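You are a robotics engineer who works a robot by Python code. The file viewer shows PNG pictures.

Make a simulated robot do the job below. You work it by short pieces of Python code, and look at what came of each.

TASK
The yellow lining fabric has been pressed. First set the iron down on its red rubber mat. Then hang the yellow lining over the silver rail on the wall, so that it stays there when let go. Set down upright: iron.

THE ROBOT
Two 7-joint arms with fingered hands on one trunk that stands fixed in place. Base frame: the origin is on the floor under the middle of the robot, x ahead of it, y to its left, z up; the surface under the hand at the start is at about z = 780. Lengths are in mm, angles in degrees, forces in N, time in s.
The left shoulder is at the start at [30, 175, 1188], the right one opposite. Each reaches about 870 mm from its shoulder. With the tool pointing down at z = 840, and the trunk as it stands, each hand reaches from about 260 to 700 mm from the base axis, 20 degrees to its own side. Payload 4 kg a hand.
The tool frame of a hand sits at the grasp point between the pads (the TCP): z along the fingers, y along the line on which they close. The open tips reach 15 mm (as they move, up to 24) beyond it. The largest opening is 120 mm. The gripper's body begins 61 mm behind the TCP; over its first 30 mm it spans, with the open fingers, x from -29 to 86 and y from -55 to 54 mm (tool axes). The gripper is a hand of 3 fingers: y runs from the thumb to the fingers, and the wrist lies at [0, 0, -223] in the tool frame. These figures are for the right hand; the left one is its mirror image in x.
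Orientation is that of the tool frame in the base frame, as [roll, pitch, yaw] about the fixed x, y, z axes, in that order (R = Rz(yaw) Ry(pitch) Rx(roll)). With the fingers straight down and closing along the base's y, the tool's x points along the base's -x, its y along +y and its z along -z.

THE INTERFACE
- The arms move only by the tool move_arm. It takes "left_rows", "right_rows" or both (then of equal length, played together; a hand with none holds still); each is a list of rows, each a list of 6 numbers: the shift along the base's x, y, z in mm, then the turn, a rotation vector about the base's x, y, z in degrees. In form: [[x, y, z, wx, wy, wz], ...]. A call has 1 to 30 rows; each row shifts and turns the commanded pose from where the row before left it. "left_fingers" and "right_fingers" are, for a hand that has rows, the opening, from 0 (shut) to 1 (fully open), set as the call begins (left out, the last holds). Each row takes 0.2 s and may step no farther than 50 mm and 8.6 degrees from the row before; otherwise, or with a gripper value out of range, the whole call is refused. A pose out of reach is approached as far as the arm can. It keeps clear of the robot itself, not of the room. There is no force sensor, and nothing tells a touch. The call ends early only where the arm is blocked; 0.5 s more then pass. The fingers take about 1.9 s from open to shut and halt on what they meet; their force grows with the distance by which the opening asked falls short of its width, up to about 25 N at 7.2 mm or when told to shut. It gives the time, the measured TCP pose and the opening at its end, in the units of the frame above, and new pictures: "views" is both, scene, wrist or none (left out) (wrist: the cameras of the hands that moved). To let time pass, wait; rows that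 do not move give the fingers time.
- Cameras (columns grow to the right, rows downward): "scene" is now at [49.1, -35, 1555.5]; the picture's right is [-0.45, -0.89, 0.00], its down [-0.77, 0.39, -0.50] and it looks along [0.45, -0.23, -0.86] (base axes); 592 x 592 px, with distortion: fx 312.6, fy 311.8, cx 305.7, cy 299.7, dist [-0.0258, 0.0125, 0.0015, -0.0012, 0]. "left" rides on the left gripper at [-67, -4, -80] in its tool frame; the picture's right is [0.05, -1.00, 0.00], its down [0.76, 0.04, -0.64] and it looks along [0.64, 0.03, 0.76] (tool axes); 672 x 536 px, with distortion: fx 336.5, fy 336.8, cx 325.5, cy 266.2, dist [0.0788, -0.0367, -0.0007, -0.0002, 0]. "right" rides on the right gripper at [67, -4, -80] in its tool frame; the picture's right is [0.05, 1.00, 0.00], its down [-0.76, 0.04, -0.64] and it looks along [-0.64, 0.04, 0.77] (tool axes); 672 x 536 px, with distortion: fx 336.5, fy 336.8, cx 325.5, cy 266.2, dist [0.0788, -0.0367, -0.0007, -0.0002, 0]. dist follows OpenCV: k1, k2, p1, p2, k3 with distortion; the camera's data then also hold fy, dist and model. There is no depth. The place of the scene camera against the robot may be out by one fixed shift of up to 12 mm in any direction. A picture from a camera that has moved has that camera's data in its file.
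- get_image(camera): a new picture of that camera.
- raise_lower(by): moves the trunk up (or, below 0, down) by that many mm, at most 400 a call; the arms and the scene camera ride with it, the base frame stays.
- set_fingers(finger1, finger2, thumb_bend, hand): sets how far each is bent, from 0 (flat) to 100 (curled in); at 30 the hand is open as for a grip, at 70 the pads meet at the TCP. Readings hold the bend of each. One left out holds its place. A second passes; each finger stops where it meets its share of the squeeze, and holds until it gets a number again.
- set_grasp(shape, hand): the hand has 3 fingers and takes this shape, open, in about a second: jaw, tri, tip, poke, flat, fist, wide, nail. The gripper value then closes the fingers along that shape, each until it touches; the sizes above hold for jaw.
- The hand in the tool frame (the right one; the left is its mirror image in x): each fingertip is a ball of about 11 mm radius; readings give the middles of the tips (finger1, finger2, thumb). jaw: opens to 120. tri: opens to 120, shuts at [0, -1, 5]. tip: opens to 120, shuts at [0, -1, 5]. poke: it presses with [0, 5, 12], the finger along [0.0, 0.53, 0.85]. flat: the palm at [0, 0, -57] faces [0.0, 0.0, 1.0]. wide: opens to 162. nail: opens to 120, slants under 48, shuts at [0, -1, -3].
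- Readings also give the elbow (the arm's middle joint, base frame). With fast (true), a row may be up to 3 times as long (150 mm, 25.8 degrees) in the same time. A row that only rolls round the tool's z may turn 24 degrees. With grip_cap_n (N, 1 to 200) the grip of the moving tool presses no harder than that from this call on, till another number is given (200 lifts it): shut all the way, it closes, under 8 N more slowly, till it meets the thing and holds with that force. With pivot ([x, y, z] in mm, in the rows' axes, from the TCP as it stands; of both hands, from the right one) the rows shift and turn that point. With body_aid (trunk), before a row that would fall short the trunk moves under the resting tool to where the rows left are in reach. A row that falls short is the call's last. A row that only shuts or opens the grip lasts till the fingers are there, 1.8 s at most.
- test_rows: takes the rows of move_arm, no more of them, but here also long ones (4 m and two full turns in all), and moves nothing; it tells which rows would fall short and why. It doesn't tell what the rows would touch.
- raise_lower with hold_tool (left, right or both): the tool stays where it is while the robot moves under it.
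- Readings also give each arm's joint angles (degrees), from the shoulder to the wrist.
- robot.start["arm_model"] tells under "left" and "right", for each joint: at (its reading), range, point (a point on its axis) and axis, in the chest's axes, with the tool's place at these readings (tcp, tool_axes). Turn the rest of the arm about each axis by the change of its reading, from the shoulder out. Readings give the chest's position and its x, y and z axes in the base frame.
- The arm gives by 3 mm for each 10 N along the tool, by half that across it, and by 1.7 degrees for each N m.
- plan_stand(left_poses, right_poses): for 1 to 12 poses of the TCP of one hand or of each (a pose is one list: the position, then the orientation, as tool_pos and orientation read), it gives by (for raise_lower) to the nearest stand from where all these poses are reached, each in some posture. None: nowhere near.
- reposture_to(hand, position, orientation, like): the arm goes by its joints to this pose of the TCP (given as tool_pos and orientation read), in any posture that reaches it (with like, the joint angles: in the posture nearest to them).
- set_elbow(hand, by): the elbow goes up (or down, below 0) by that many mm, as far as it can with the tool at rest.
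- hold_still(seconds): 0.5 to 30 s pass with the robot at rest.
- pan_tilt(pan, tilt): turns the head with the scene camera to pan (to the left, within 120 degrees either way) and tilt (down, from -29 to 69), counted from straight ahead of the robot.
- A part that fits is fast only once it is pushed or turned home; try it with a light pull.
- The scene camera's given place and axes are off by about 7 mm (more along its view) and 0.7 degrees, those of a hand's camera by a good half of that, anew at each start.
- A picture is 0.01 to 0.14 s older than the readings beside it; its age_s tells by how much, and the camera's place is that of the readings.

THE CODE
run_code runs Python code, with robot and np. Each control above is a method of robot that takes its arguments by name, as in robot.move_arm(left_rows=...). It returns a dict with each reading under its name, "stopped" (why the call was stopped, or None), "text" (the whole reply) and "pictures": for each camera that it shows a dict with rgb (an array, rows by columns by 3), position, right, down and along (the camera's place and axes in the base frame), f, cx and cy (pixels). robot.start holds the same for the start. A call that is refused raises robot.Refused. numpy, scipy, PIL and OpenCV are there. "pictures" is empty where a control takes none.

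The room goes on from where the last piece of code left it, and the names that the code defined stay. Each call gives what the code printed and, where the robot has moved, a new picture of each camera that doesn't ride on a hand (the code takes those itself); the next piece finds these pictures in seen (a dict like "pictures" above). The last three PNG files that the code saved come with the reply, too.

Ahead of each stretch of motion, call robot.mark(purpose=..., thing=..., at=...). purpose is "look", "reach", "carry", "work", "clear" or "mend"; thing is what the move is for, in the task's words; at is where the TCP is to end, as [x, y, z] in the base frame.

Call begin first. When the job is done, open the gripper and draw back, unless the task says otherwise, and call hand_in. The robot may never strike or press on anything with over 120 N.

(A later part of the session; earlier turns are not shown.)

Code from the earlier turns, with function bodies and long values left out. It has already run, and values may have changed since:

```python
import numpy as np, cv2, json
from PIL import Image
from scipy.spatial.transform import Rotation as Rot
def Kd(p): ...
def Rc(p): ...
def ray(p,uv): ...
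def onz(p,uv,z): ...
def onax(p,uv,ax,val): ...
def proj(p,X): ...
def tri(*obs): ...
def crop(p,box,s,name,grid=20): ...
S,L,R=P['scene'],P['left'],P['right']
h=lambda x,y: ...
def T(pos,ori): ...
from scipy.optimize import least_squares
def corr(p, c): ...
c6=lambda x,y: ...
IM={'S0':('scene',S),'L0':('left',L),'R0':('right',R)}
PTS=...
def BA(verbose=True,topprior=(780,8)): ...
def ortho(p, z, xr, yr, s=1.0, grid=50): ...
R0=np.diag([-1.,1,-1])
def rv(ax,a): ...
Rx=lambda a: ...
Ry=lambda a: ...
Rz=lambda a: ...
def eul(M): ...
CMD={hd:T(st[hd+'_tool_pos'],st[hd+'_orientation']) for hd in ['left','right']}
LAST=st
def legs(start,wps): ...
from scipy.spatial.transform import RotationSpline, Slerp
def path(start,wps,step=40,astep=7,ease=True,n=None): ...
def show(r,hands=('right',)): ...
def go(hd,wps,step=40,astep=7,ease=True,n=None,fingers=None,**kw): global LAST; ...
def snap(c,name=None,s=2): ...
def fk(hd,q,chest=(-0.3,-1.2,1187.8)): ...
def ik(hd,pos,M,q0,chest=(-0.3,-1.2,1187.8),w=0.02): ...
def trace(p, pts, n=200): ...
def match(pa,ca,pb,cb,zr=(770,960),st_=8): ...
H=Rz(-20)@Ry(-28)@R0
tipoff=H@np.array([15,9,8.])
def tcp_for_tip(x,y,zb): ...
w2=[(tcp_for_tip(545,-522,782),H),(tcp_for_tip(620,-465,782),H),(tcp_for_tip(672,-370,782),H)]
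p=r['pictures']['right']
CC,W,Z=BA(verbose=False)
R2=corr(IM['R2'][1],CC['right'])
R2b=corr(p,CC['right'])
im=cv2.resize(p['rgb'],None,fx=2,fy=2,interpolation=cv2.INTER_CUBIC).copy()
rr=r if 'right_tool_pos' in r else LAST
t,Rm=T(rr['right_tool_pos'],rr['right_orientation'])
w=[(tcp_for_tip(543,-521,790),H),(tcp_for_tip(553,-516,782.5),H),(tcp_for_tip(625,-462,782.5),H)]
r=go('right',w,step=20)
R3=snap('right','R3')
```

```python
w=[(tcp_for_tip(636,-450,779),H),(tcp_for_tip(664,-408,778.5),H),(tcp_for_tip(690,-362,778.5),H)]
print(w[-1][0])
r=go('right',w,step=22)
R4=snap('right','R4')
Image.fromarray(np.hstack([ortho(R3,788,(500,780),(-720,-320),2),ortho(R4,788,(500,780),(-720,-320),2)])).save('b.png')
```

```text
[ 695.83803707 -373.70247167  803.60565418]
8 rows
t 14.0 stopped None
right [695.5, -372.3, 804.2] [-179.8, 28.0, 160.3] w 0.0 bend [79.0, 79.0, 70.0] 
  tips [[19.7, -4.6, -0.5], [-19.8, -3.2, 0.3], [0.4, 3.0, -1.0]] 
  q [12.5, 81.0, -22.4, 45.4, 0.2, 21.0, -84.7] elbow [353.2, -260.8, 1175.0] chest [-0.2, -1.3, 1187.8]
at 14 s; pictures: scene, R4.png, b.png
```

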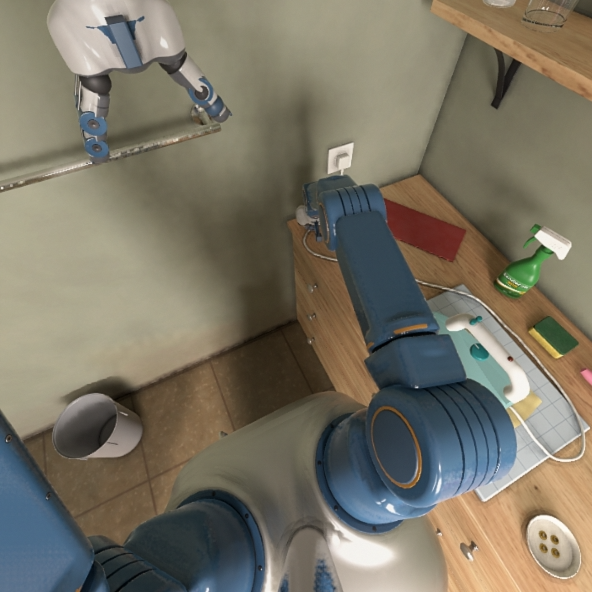

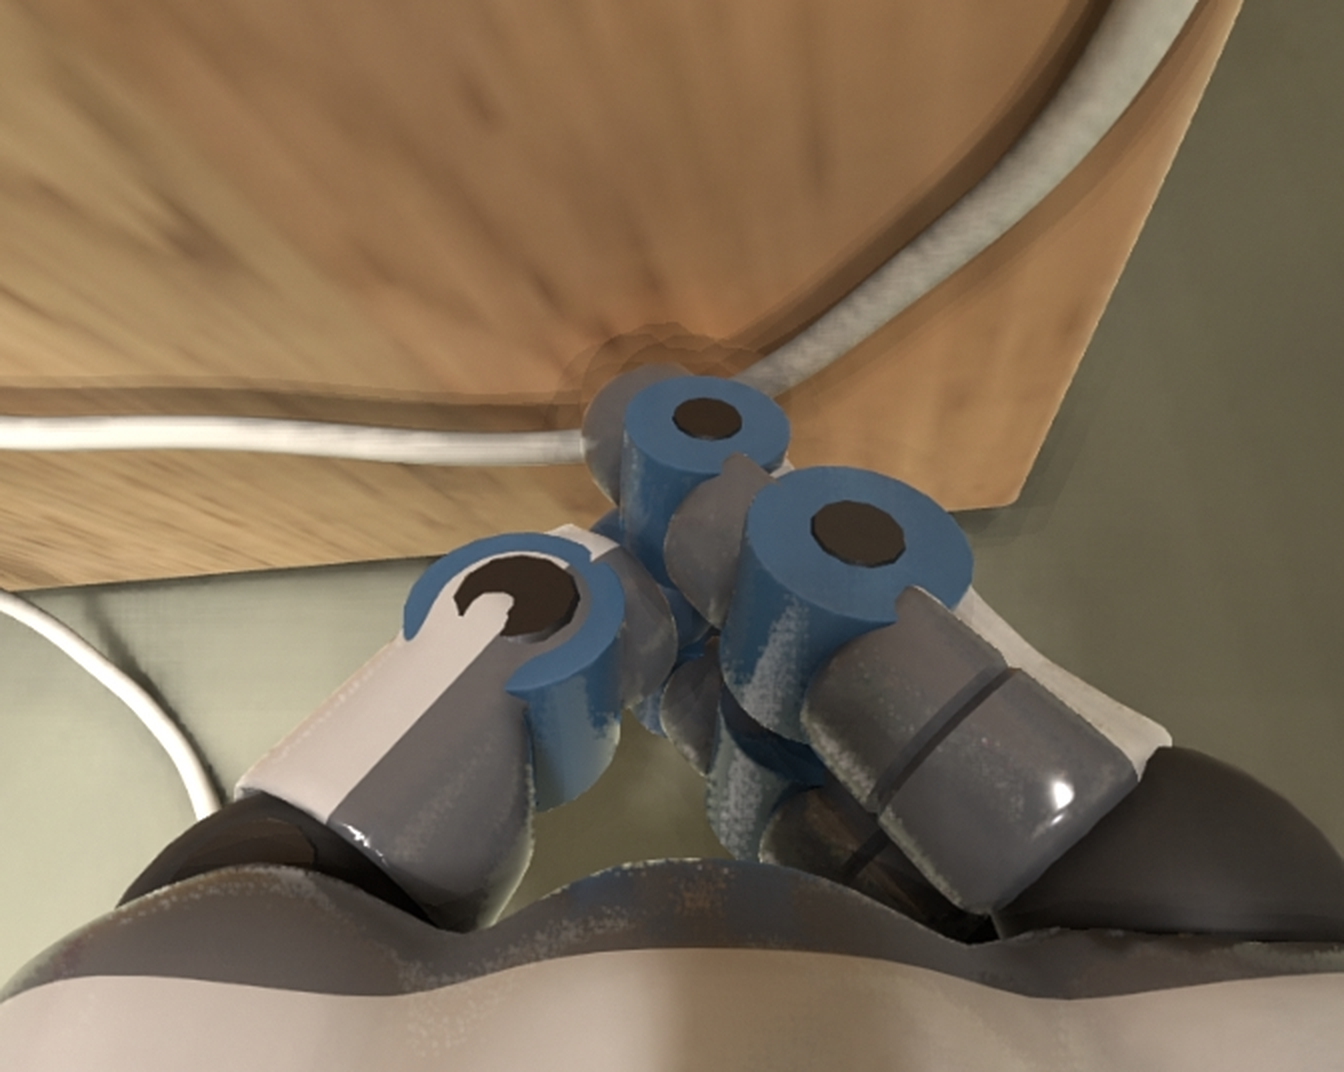

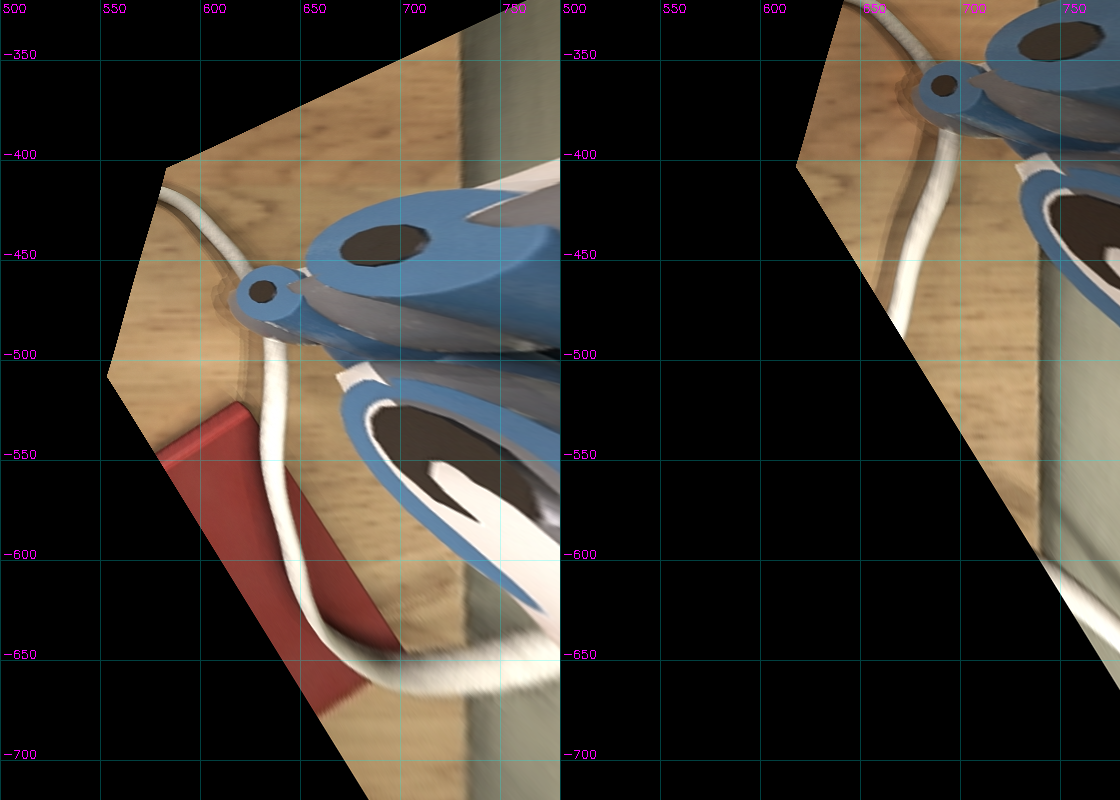

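```python
robot.mark(purpose='reach',thing='iron',at=[88,-502,916])
w=[(np.array([680,-382,845.]),H),(np.array([530,-455,960.]),Rz(-12)@Ry(-12)@Rx(-6)@R0)]
r=go('right',w,step=40,fingers=0.75)
R5=snap('right','R5')
Image.fromarray(ortho(R5,788,(400,780),(-820,-300),2)).save('b.png')
```

```text
9 rows
t 16.5 stopped None
right [529.8, -453.9, 959.8] [-174.4, 12.0, 167.9] w 88.9 bend [40.0, 40.0, 41.0] 
  tips [[14.7, 55.0, 5.3], [-14.3, 55.3, 4.9], [0.1, -56.4, 3.0]] 
  q [11.5, 43.5, -24.4, 84.7, -6.0, 31.7, -101.0] elbow [273.4, -310.5, 1370.0] chest [0.2, -0.5, 1187.0]
at 17 s; pictures: scene, R5.png, b.png
```

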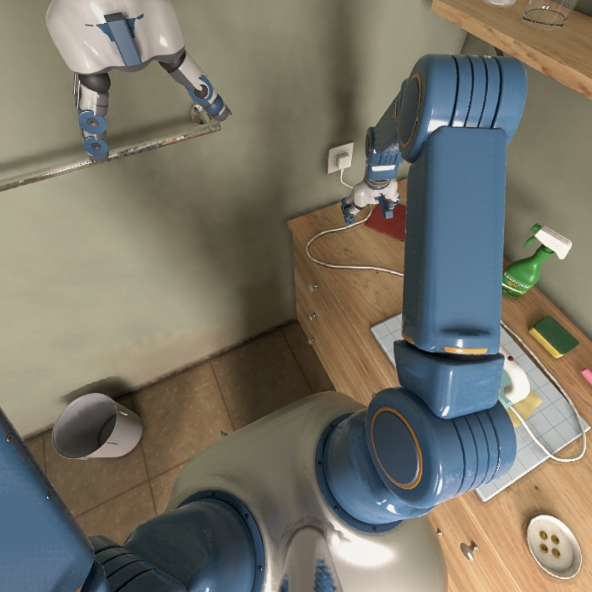

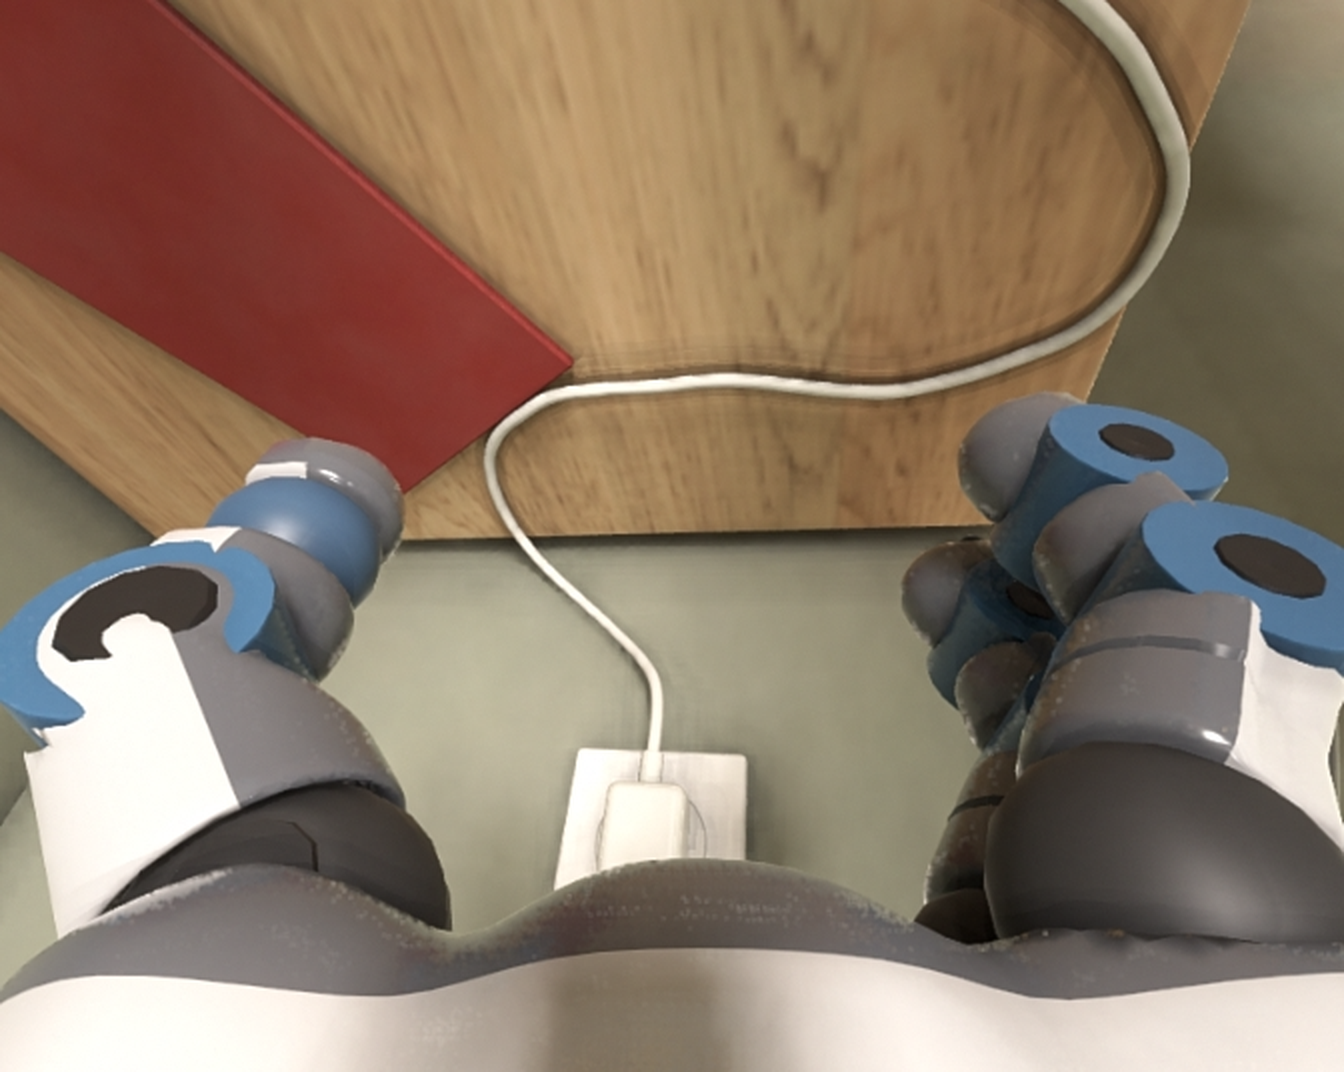

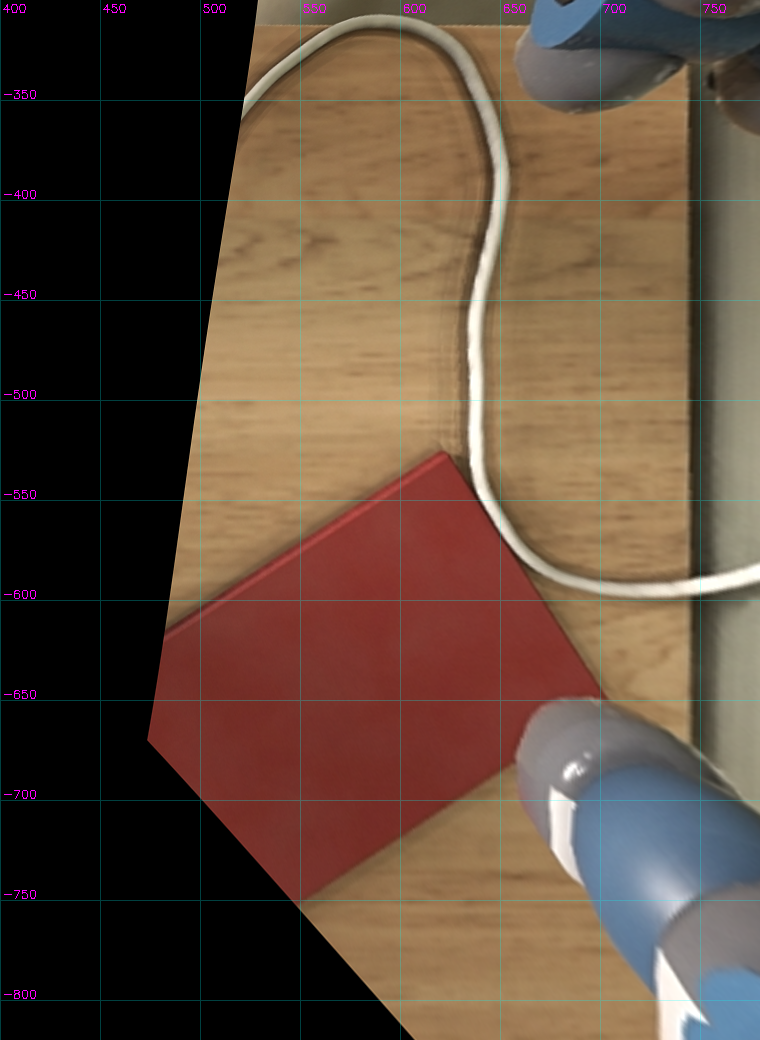

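```python
G=Rx(-18)@R0
w=[(np.array([300,-490,1015.]),Rz(-5)@Ry(-4)@Rx(-11)@R0),(np.array([125,-502,1012.]),Rx(-14)@R0),(np.array([88,-502,980.]),Rx(-16)@R0)]
print(robot.test_rows(right_rows=path(CMD['right'],w+[(np.array([88,-502,916.]),G)]))['text'])
r=go('right',w,step=45)
R6=snap('right','R6')
Image.fromarray(ortho(R6,926,(0,260),(-580,-420),4,20)).save('b.png')
```

```text
every row is in reach
right fingertips at the last pose, as now bent (base frame): [[72.0, -451.0, 895.0], [102.0, -451.0, 895.0], [87.0, -557.0, 931.0]]
13 rows
t 19.8 stopped None
right [88.6, -500.7, 979.4] [-164.3, -0.2, -180.0] w 88.9 bend [40.0, 40.0, 41.0] 
  tips [[15.4, 54.9, 4.7], [-14.3, 55.3, 4.9], [0.1, -56.4, 3.0]] 
  q [22.1, 4.7, -56.3, 143.0, -99.1, 3.9, -69.0] elbow [62.7, -333.3, 1484.1] chest [-0.2, -0.4, 1188.2]
at 20 s; pictures: scene, R6.png, b.png
```

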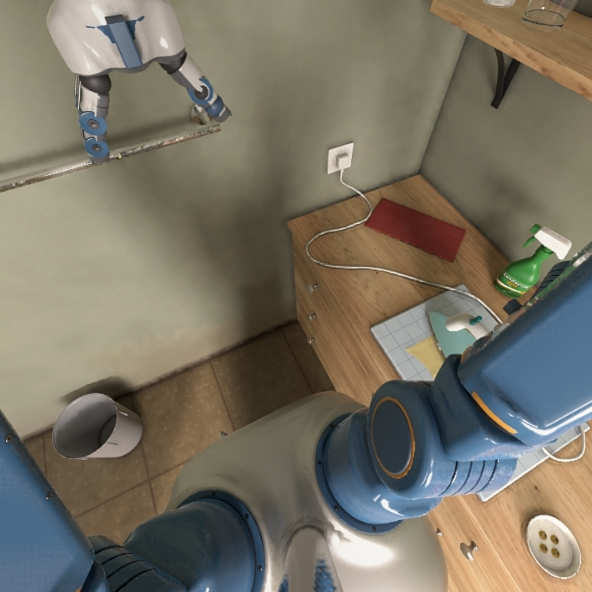

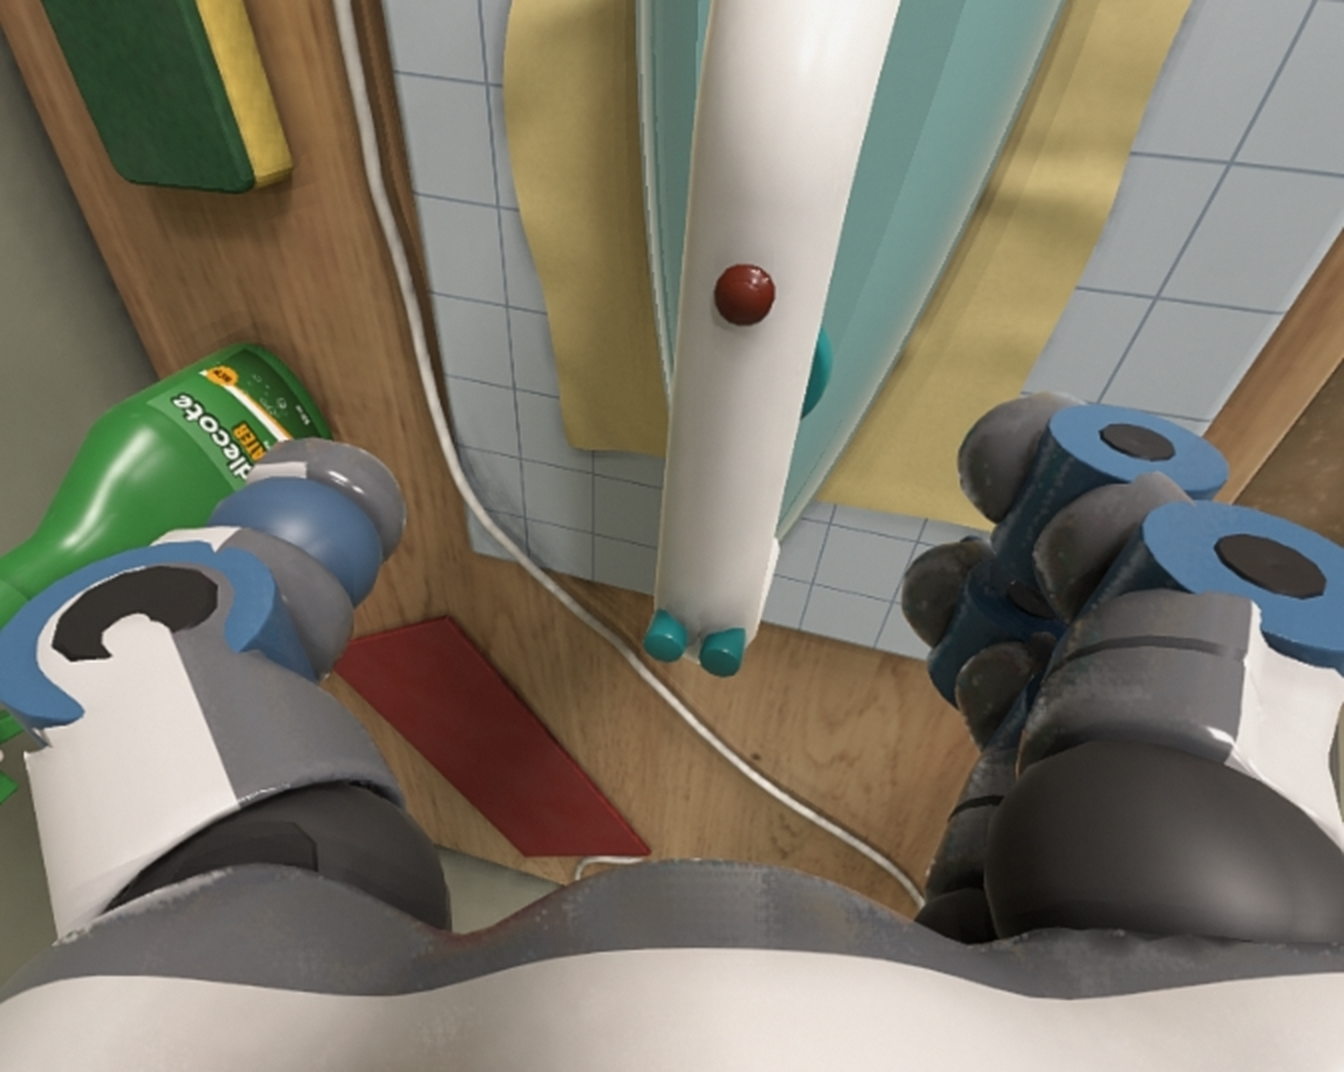

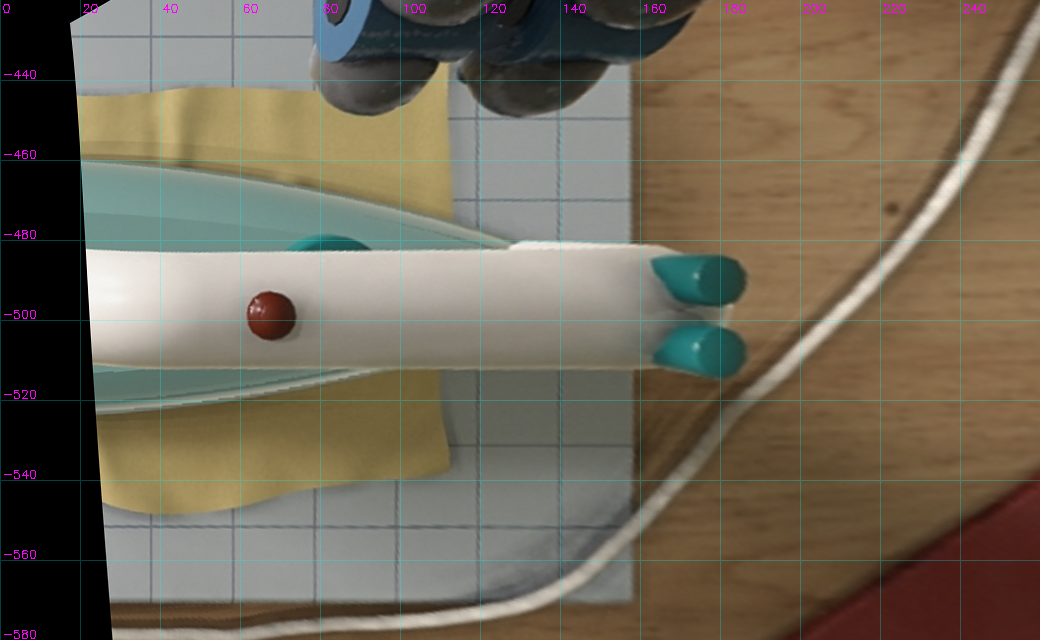

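```python
R1=corr(IM['R1'][1],CC['right'])
lamp=tri((R1,h(710,218)),(R6,h(745,294))); print('lamp',lamp)
print('btn',tri((R1,h(699,475)),(R6,h(720,658))))
assert abs(lamp[0][2]-941)<7
hc=np.array([90,-497.5,lamp[0][2]-16]); gp=hc+10*G[:,2]; print(gp)
robot.mark(purpose='reach',thing='iron',at=gp.round().tolist())
r=go('right',[(gp+[0,1,25],G),(gp,G)],step=22,fingers=0.62)
r=robot.move_arm(right_rows=[[0]*6],right_fingers=0.0); show(r)
R7=snap('right','R7')
```

```text
lamp (array([  61.9, -497.7,  940.5]), [0.9, 0.9])
btn (array([ 160.4, -490.1,  940.8]), [0.9, 0.9])
[  90.         -500.59016994  914.98943484]
5 rows
t 21.3 stopped None
right [89.6, -499.3, 915.9] [-162.2, -0.2, -179.9] w 73.7 bend [45.0, 46.0, 45.0] 
  tips [[14.4, 48.4, 5.3], [-14.5, 47.6, 4.5], [-0.4, -49.0, 3.0]] 
  q [71.6, 16.9, -5.9, 143.3, -158.5, 18.3, -9.4] elbow [67.4, -398.5, 1435.5] chest [-0.3, -0.1, 1187.8]
t 24.4 stopped None
right [88.8, -499.2, 913.1] [-162.3, -0.2, 180.0] w 14.7 bend [67.0, 66.0, 61.0] 
  tips [[15.3, 11.8, 7.0], [-15.3, 14.0, 5.9], [0.4, -23.9, 3.4]] 
  q [71.6, 17.1, -5.8, 143.3, -158.5, 18.4, -9.3] elbow [66.4, -397.6, 1433.1] chest [-0.1, -0.5, 1187.7]
at 25 s; pictures: scene, R7.png
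```

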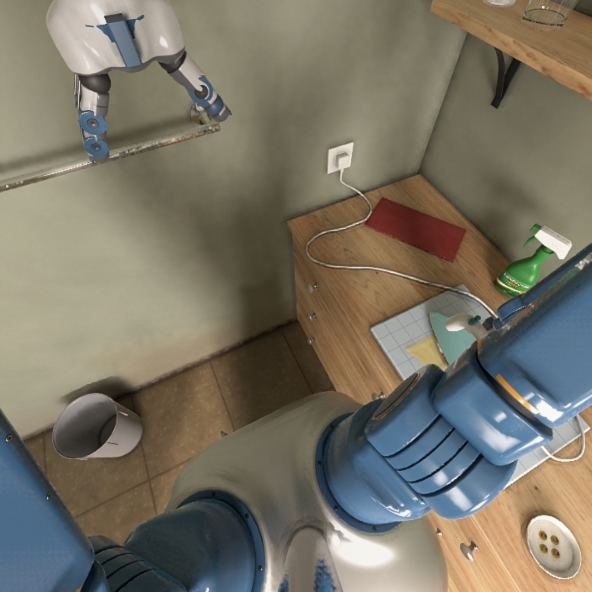

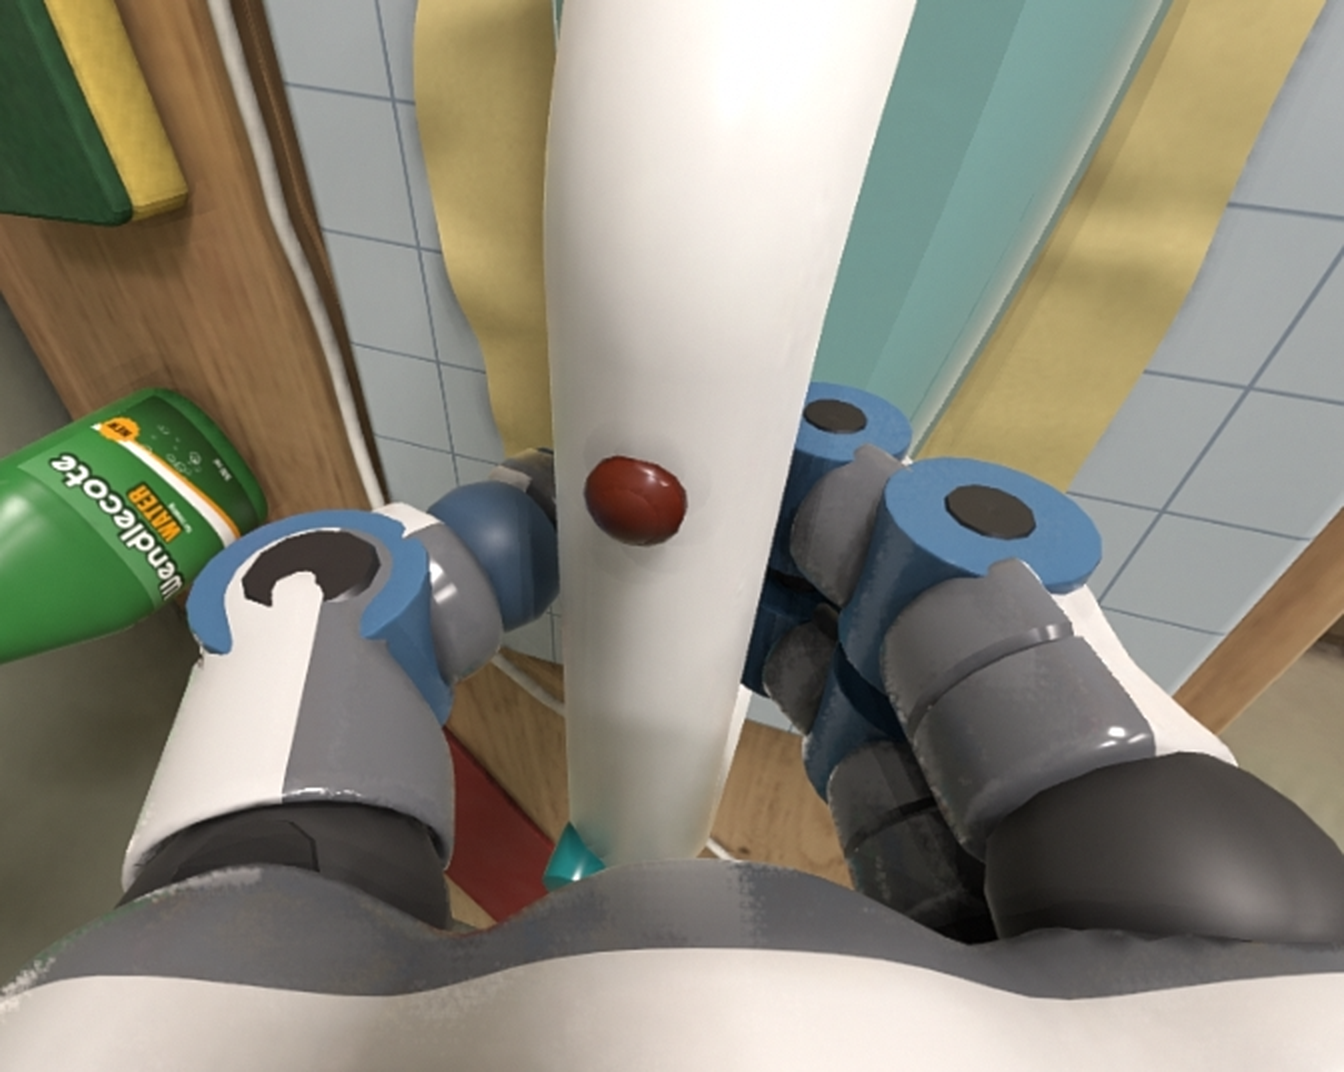

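```python
S2=corr(IM['S2'][1],CC['scene']); crop(S2,(470,330,592,480),7,'a.png',10)
g0=CMD['right'][0].copy(); psi=32.9
tgt=np.array([510.5,-691.5,904.])
wl=[(g0+[0,0,20],G),(g0+[12,-4,50],G)]
wc=[(np.array([200,-525,972.]),Rz(5)@G),(np.array([380,-600,965.]),Rz(20)@G),(tgt+[-4,3,35],Rz(psi)@G),(tgt,Rz(psi)@G)]
rows=path(CMD['right'],wl+wc,step=35); print(len(rows),robot.test_rows(right_rows=rows)['text'])
```

```text
18 every row is in reach
right fingertips at the last pose, as now bent (base frame): [[494.0, -693.0, 900.0], [520.0, -677.0, 895.0], [519.0, -704.0, 910.0]]
at 25 s; pictures: scene, a.png
```

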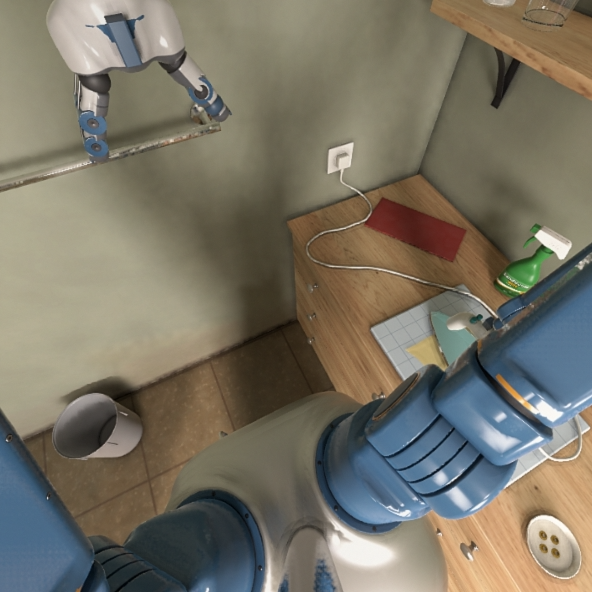

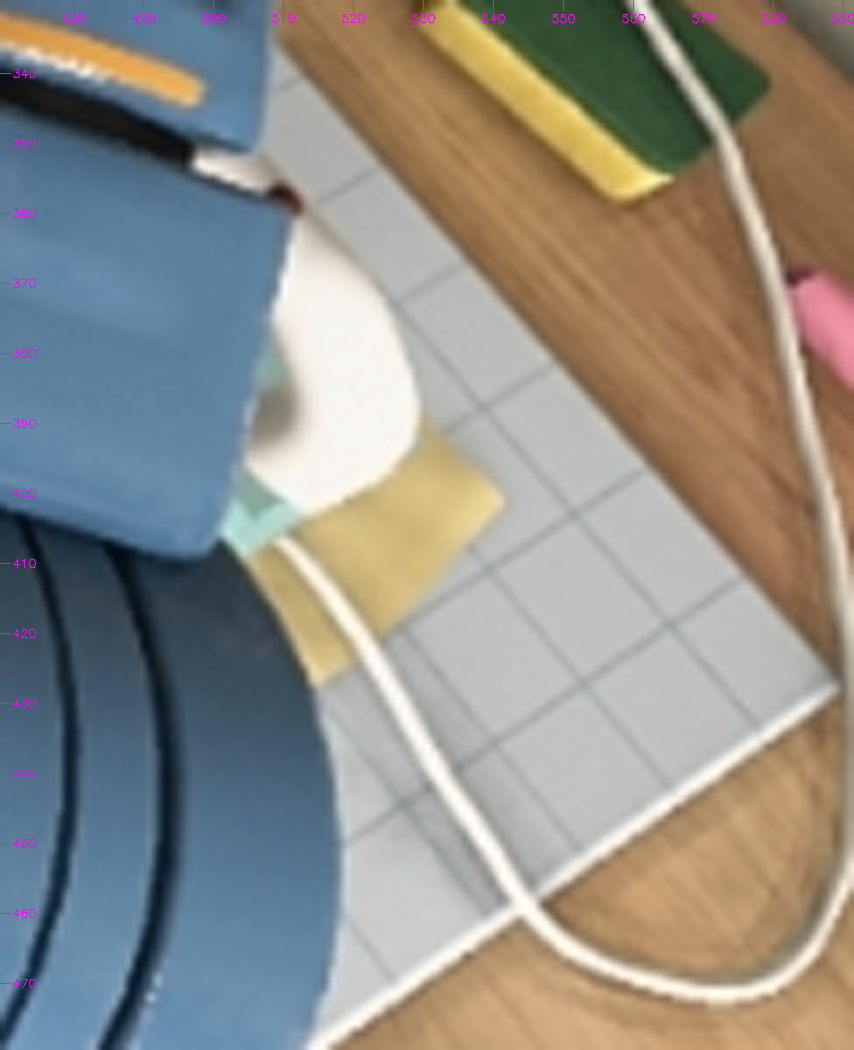

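```python
robot.mark(purpose='carry',thing='iron',at=tgt.round().tolist())
r=go('right',wl,step=15)
R8=snap('right','R8'); S3=snap('scene'); crop(S3,(380,250,560,400),6,'a.png',10)
```

```text
6 rows
t 27.4 stopped None
right [102.5, -504.6, 964.7] [-162.0, -0.2, -179.8] w 11.9 bend [76.0, 72.0, 64.0] 
  tips [[15.0, 7.7, 3.5], [-16.9, 8.6, 7.0], [0.3, -17.9, 1.1]] 
  q [59.5, 6.6, -14.8, 143.6, -128.9, 10.8, -37.2] elbow [60.7, -347.9, 1469.7] chest [-0.6, -1.1, 1189.7]
at 28 s; pictures: scene, R8.png, a.png
```

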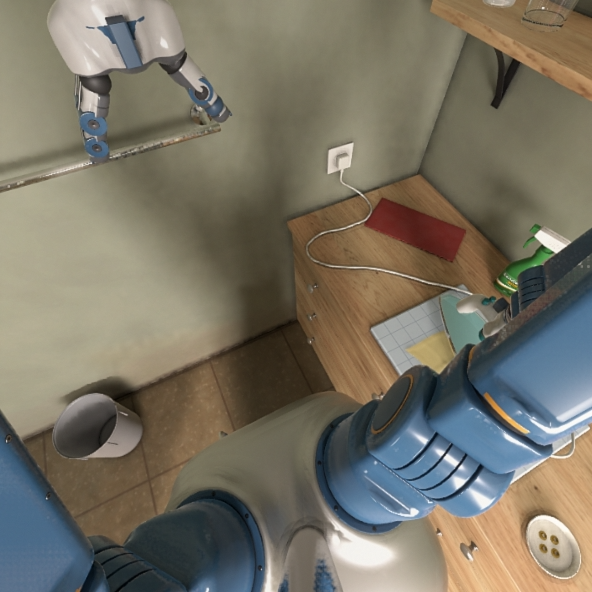

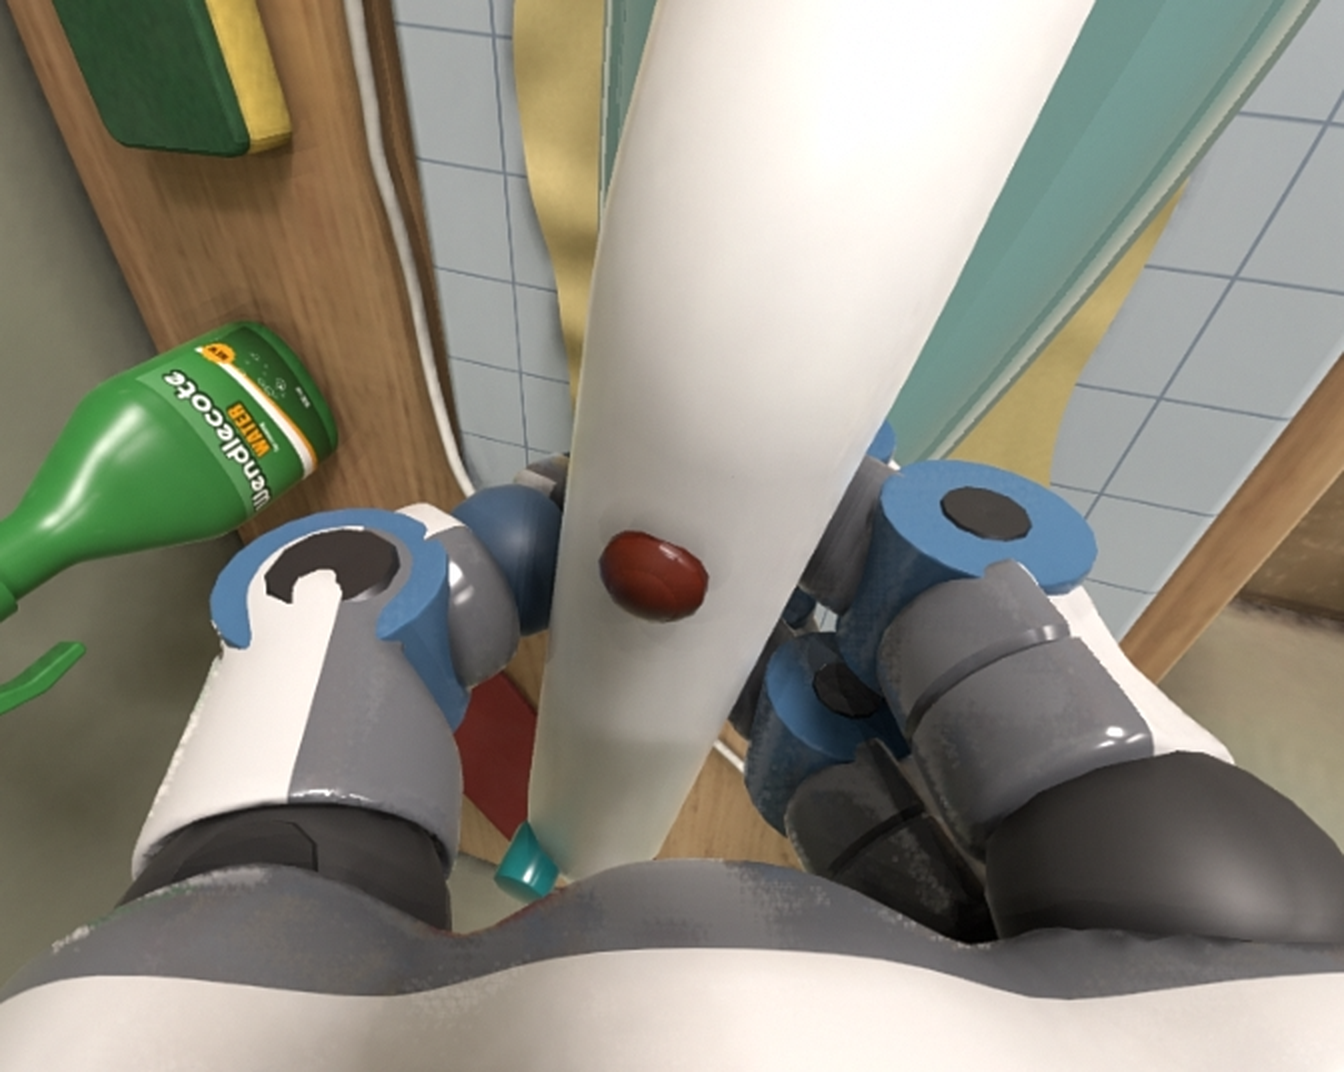

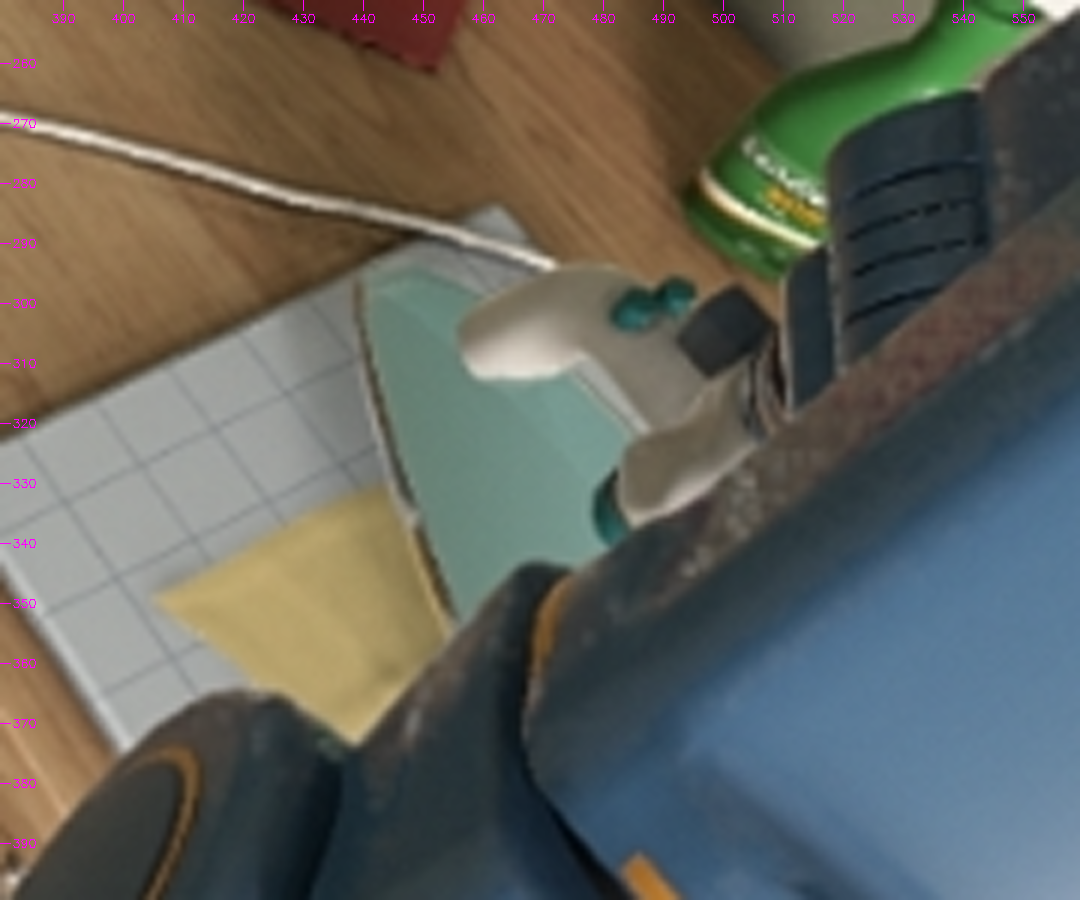

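```python
L2=snap('left'); crop(L2,(500,100,672,290),6,'b.png',10)
R8=snap('right'); crop(R8,(200,200,460,480),4,'c.png',20)
IRON={'tip':[257.2,-498.5,812.1],'btn1':[160.5,-490.2,940],'btn2':[160.6,-505.7,940.5],'lamp':[61.9,-497.7,940.5]}
def ironpose(obs,init=None,prior=8):
    c=np.array([122,-498,797.])
    def f(x):
        M=Rot.from_euler('xyz',x[3:],degrees=True).as_matrix(); r=[]
        for p,n,uv,sg in obs: r.append((proj(p,M@(np.array(IRON[n])-c)+x[:3])[0]-uv)/sg)
        r.append([x[3]/prior,x[4]/prior]); return np.concatenate(r)
    s=least_squares(f,init if init is not None else np.r_[c+[12,-4,50],0,0,0]); print('iron sole centre',s.x[:3].round(1),'rpy',s.x[3:].round(1),'res',s.fun.round(1)); return s.x
ob=[(S3,'tip',(380+361/6-.5,250+285/6-.5),1),(S3,'btn1',(380+636/6-.5,250+310/6-.5),1),(S3,'btn2',(380+676/6-.5,250+296/6-.5),1),(R8,'lamp',h(654,576),4),(R8,'btn2',h(527,868),4)]
x=ironpose(ob)
```

```text
iron sole centre [ 131.4 -492.9  853.8] rpy [  4.4   2.6 -10.4] res [ 0.   0.4 -0.8  0.1 -1.1  0.8  0.2 -0.3 -2.   0.7  0.5  0.3]
at 28 s; pictures: b.png, c.png
```

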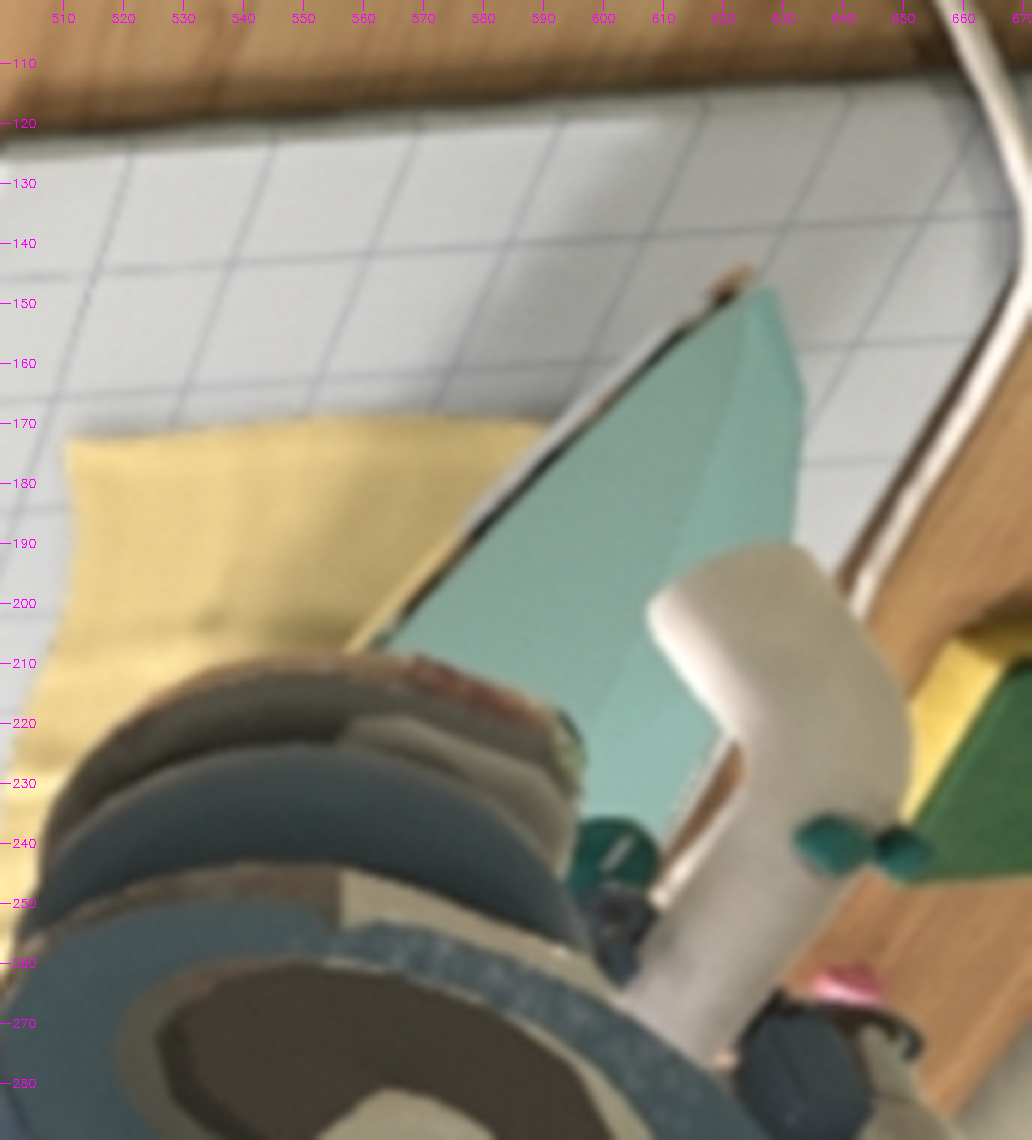

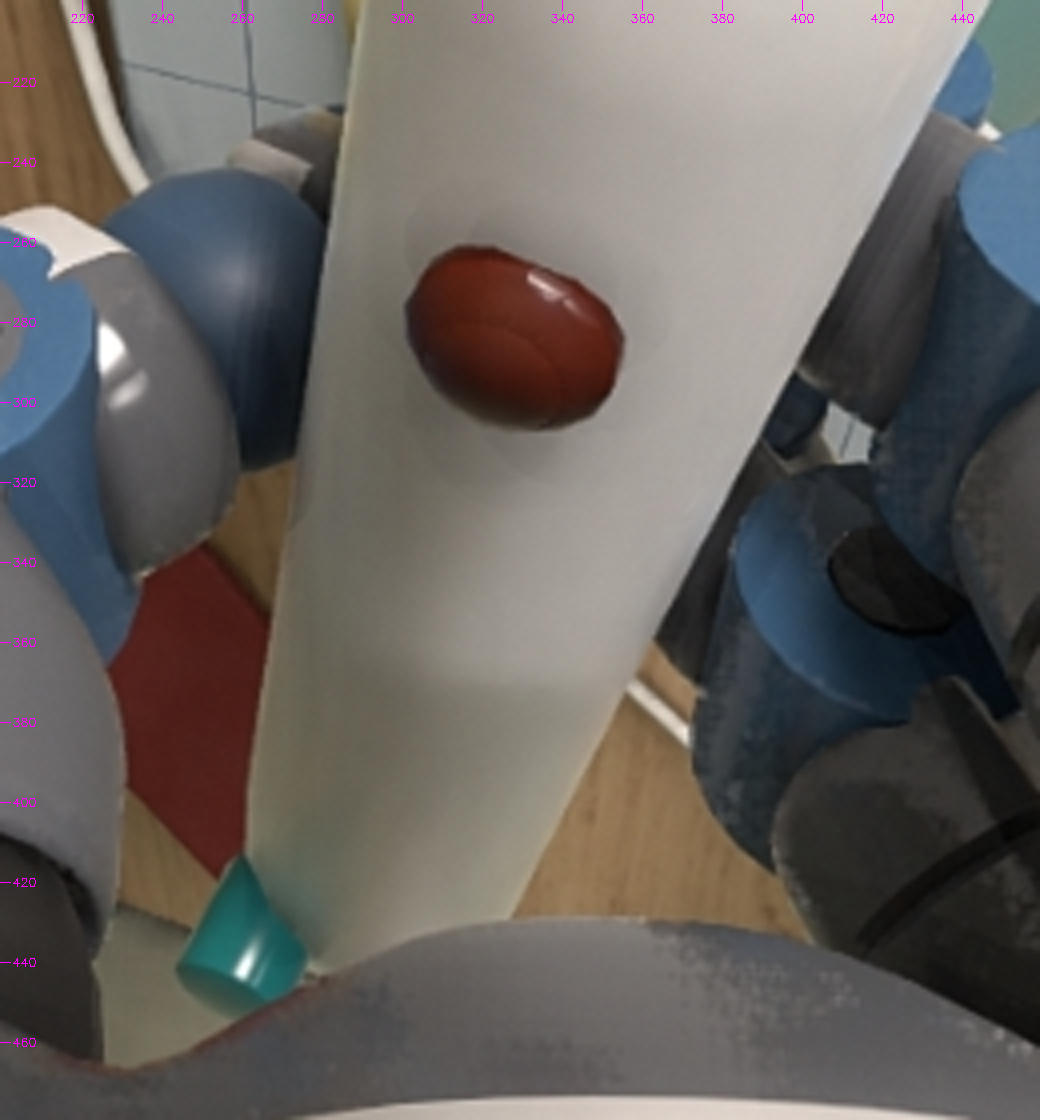

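```python
ob+=[(L2,'tip',(500+768/6-.5,100+288/6-.5),1),(L2,'btn1',(500+834/6-.5,100+844/6-.5),1),(L2,'btn2',(500+903/6-.5,100+853/6-.5),1)]
x=ironpose(ob)
th,Rh=T(LAST['right_tool_pos'],LAST['right_orientation'])
Mi=Rot.from_euler('xyz',x[3:],degrees=True).as_matrix()
relR=Mi.T@Rh; relp=Mi.T@(th-x[:3]); print(relp)
matc=np.array([537.1,-671.4,786.5])
Hm=Rz(psi)@relR; tgt=matc+Rz(psi)@relp; print(tgt,eul(Hm))
sl=Slerp([0,1],Rot.from_matrix([G,Hm]))
wc=[(np.array([200,-525,975.]),sl(.15).as_matrix()),(np.array([380,-600,965.]),sl(.6).as_matrix()),(tgt+[-8,5,38],Hm),(tgt+[0,0,22],Hm)]
rows=path(CMD['right'],wc+[(tgt-[0,0,3],Hm)],step=35); t=robot.test_rows(right_rows=rows)['text']; print(t)
if t.startswith('every'):
    robot.mark(purpose='carry',thing='iron',at=tgt.round().tolist())
    r=go('right',wc,step=32,astep=5)
    R9=snap('right','R9'); S4=snap('scene'); crop(S4,(330,130,560,330),5,'a.png',10)
```

```text
iron sole centre [ 131.9 -499.4  853.8] rpy [  1.7   1.9 -10. ] res [ 1.6 -0.8 -0.9  0.2 -1.   0.6  0.4 -0.8 -2.   1.6 -1.1  0.1  1.1 -0.1
 -0.7 -0.8  0.2  0.2]
[-31.64950712  -6.95685748 110.22032105]
[ 514.30523235 -694.43231936  896.72032105] [-159.98, 1.33, -136.85]
every row is in reach
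right fingertips at the last pose, as now bent (base frame): [[499.0, -698.0, 888.0], [523.0, -679.0, 887.0], [526.0, -706.0, 899.0]]
17 rows
t 32.5 stopped None
right [512.3, -693.4, 918.1] [-160.2, 1.5, -136.7] w 11.8 bend [79.0, 75.0, 64.0] 
  tips [[15.0, 3.5, 0.1], [-16.0, 4.2, 5.0], [0.3, -17.9, 1.1]] 
  q [53.6, 66.1, 24.2, 32.7, -40.4, 51.1, -169.2] elbow [229.8, -443.4, 1201.9] chest [2.0, -1.4, 1188.7]
at 32 s; pictures: scene, R9.png, a.png
```

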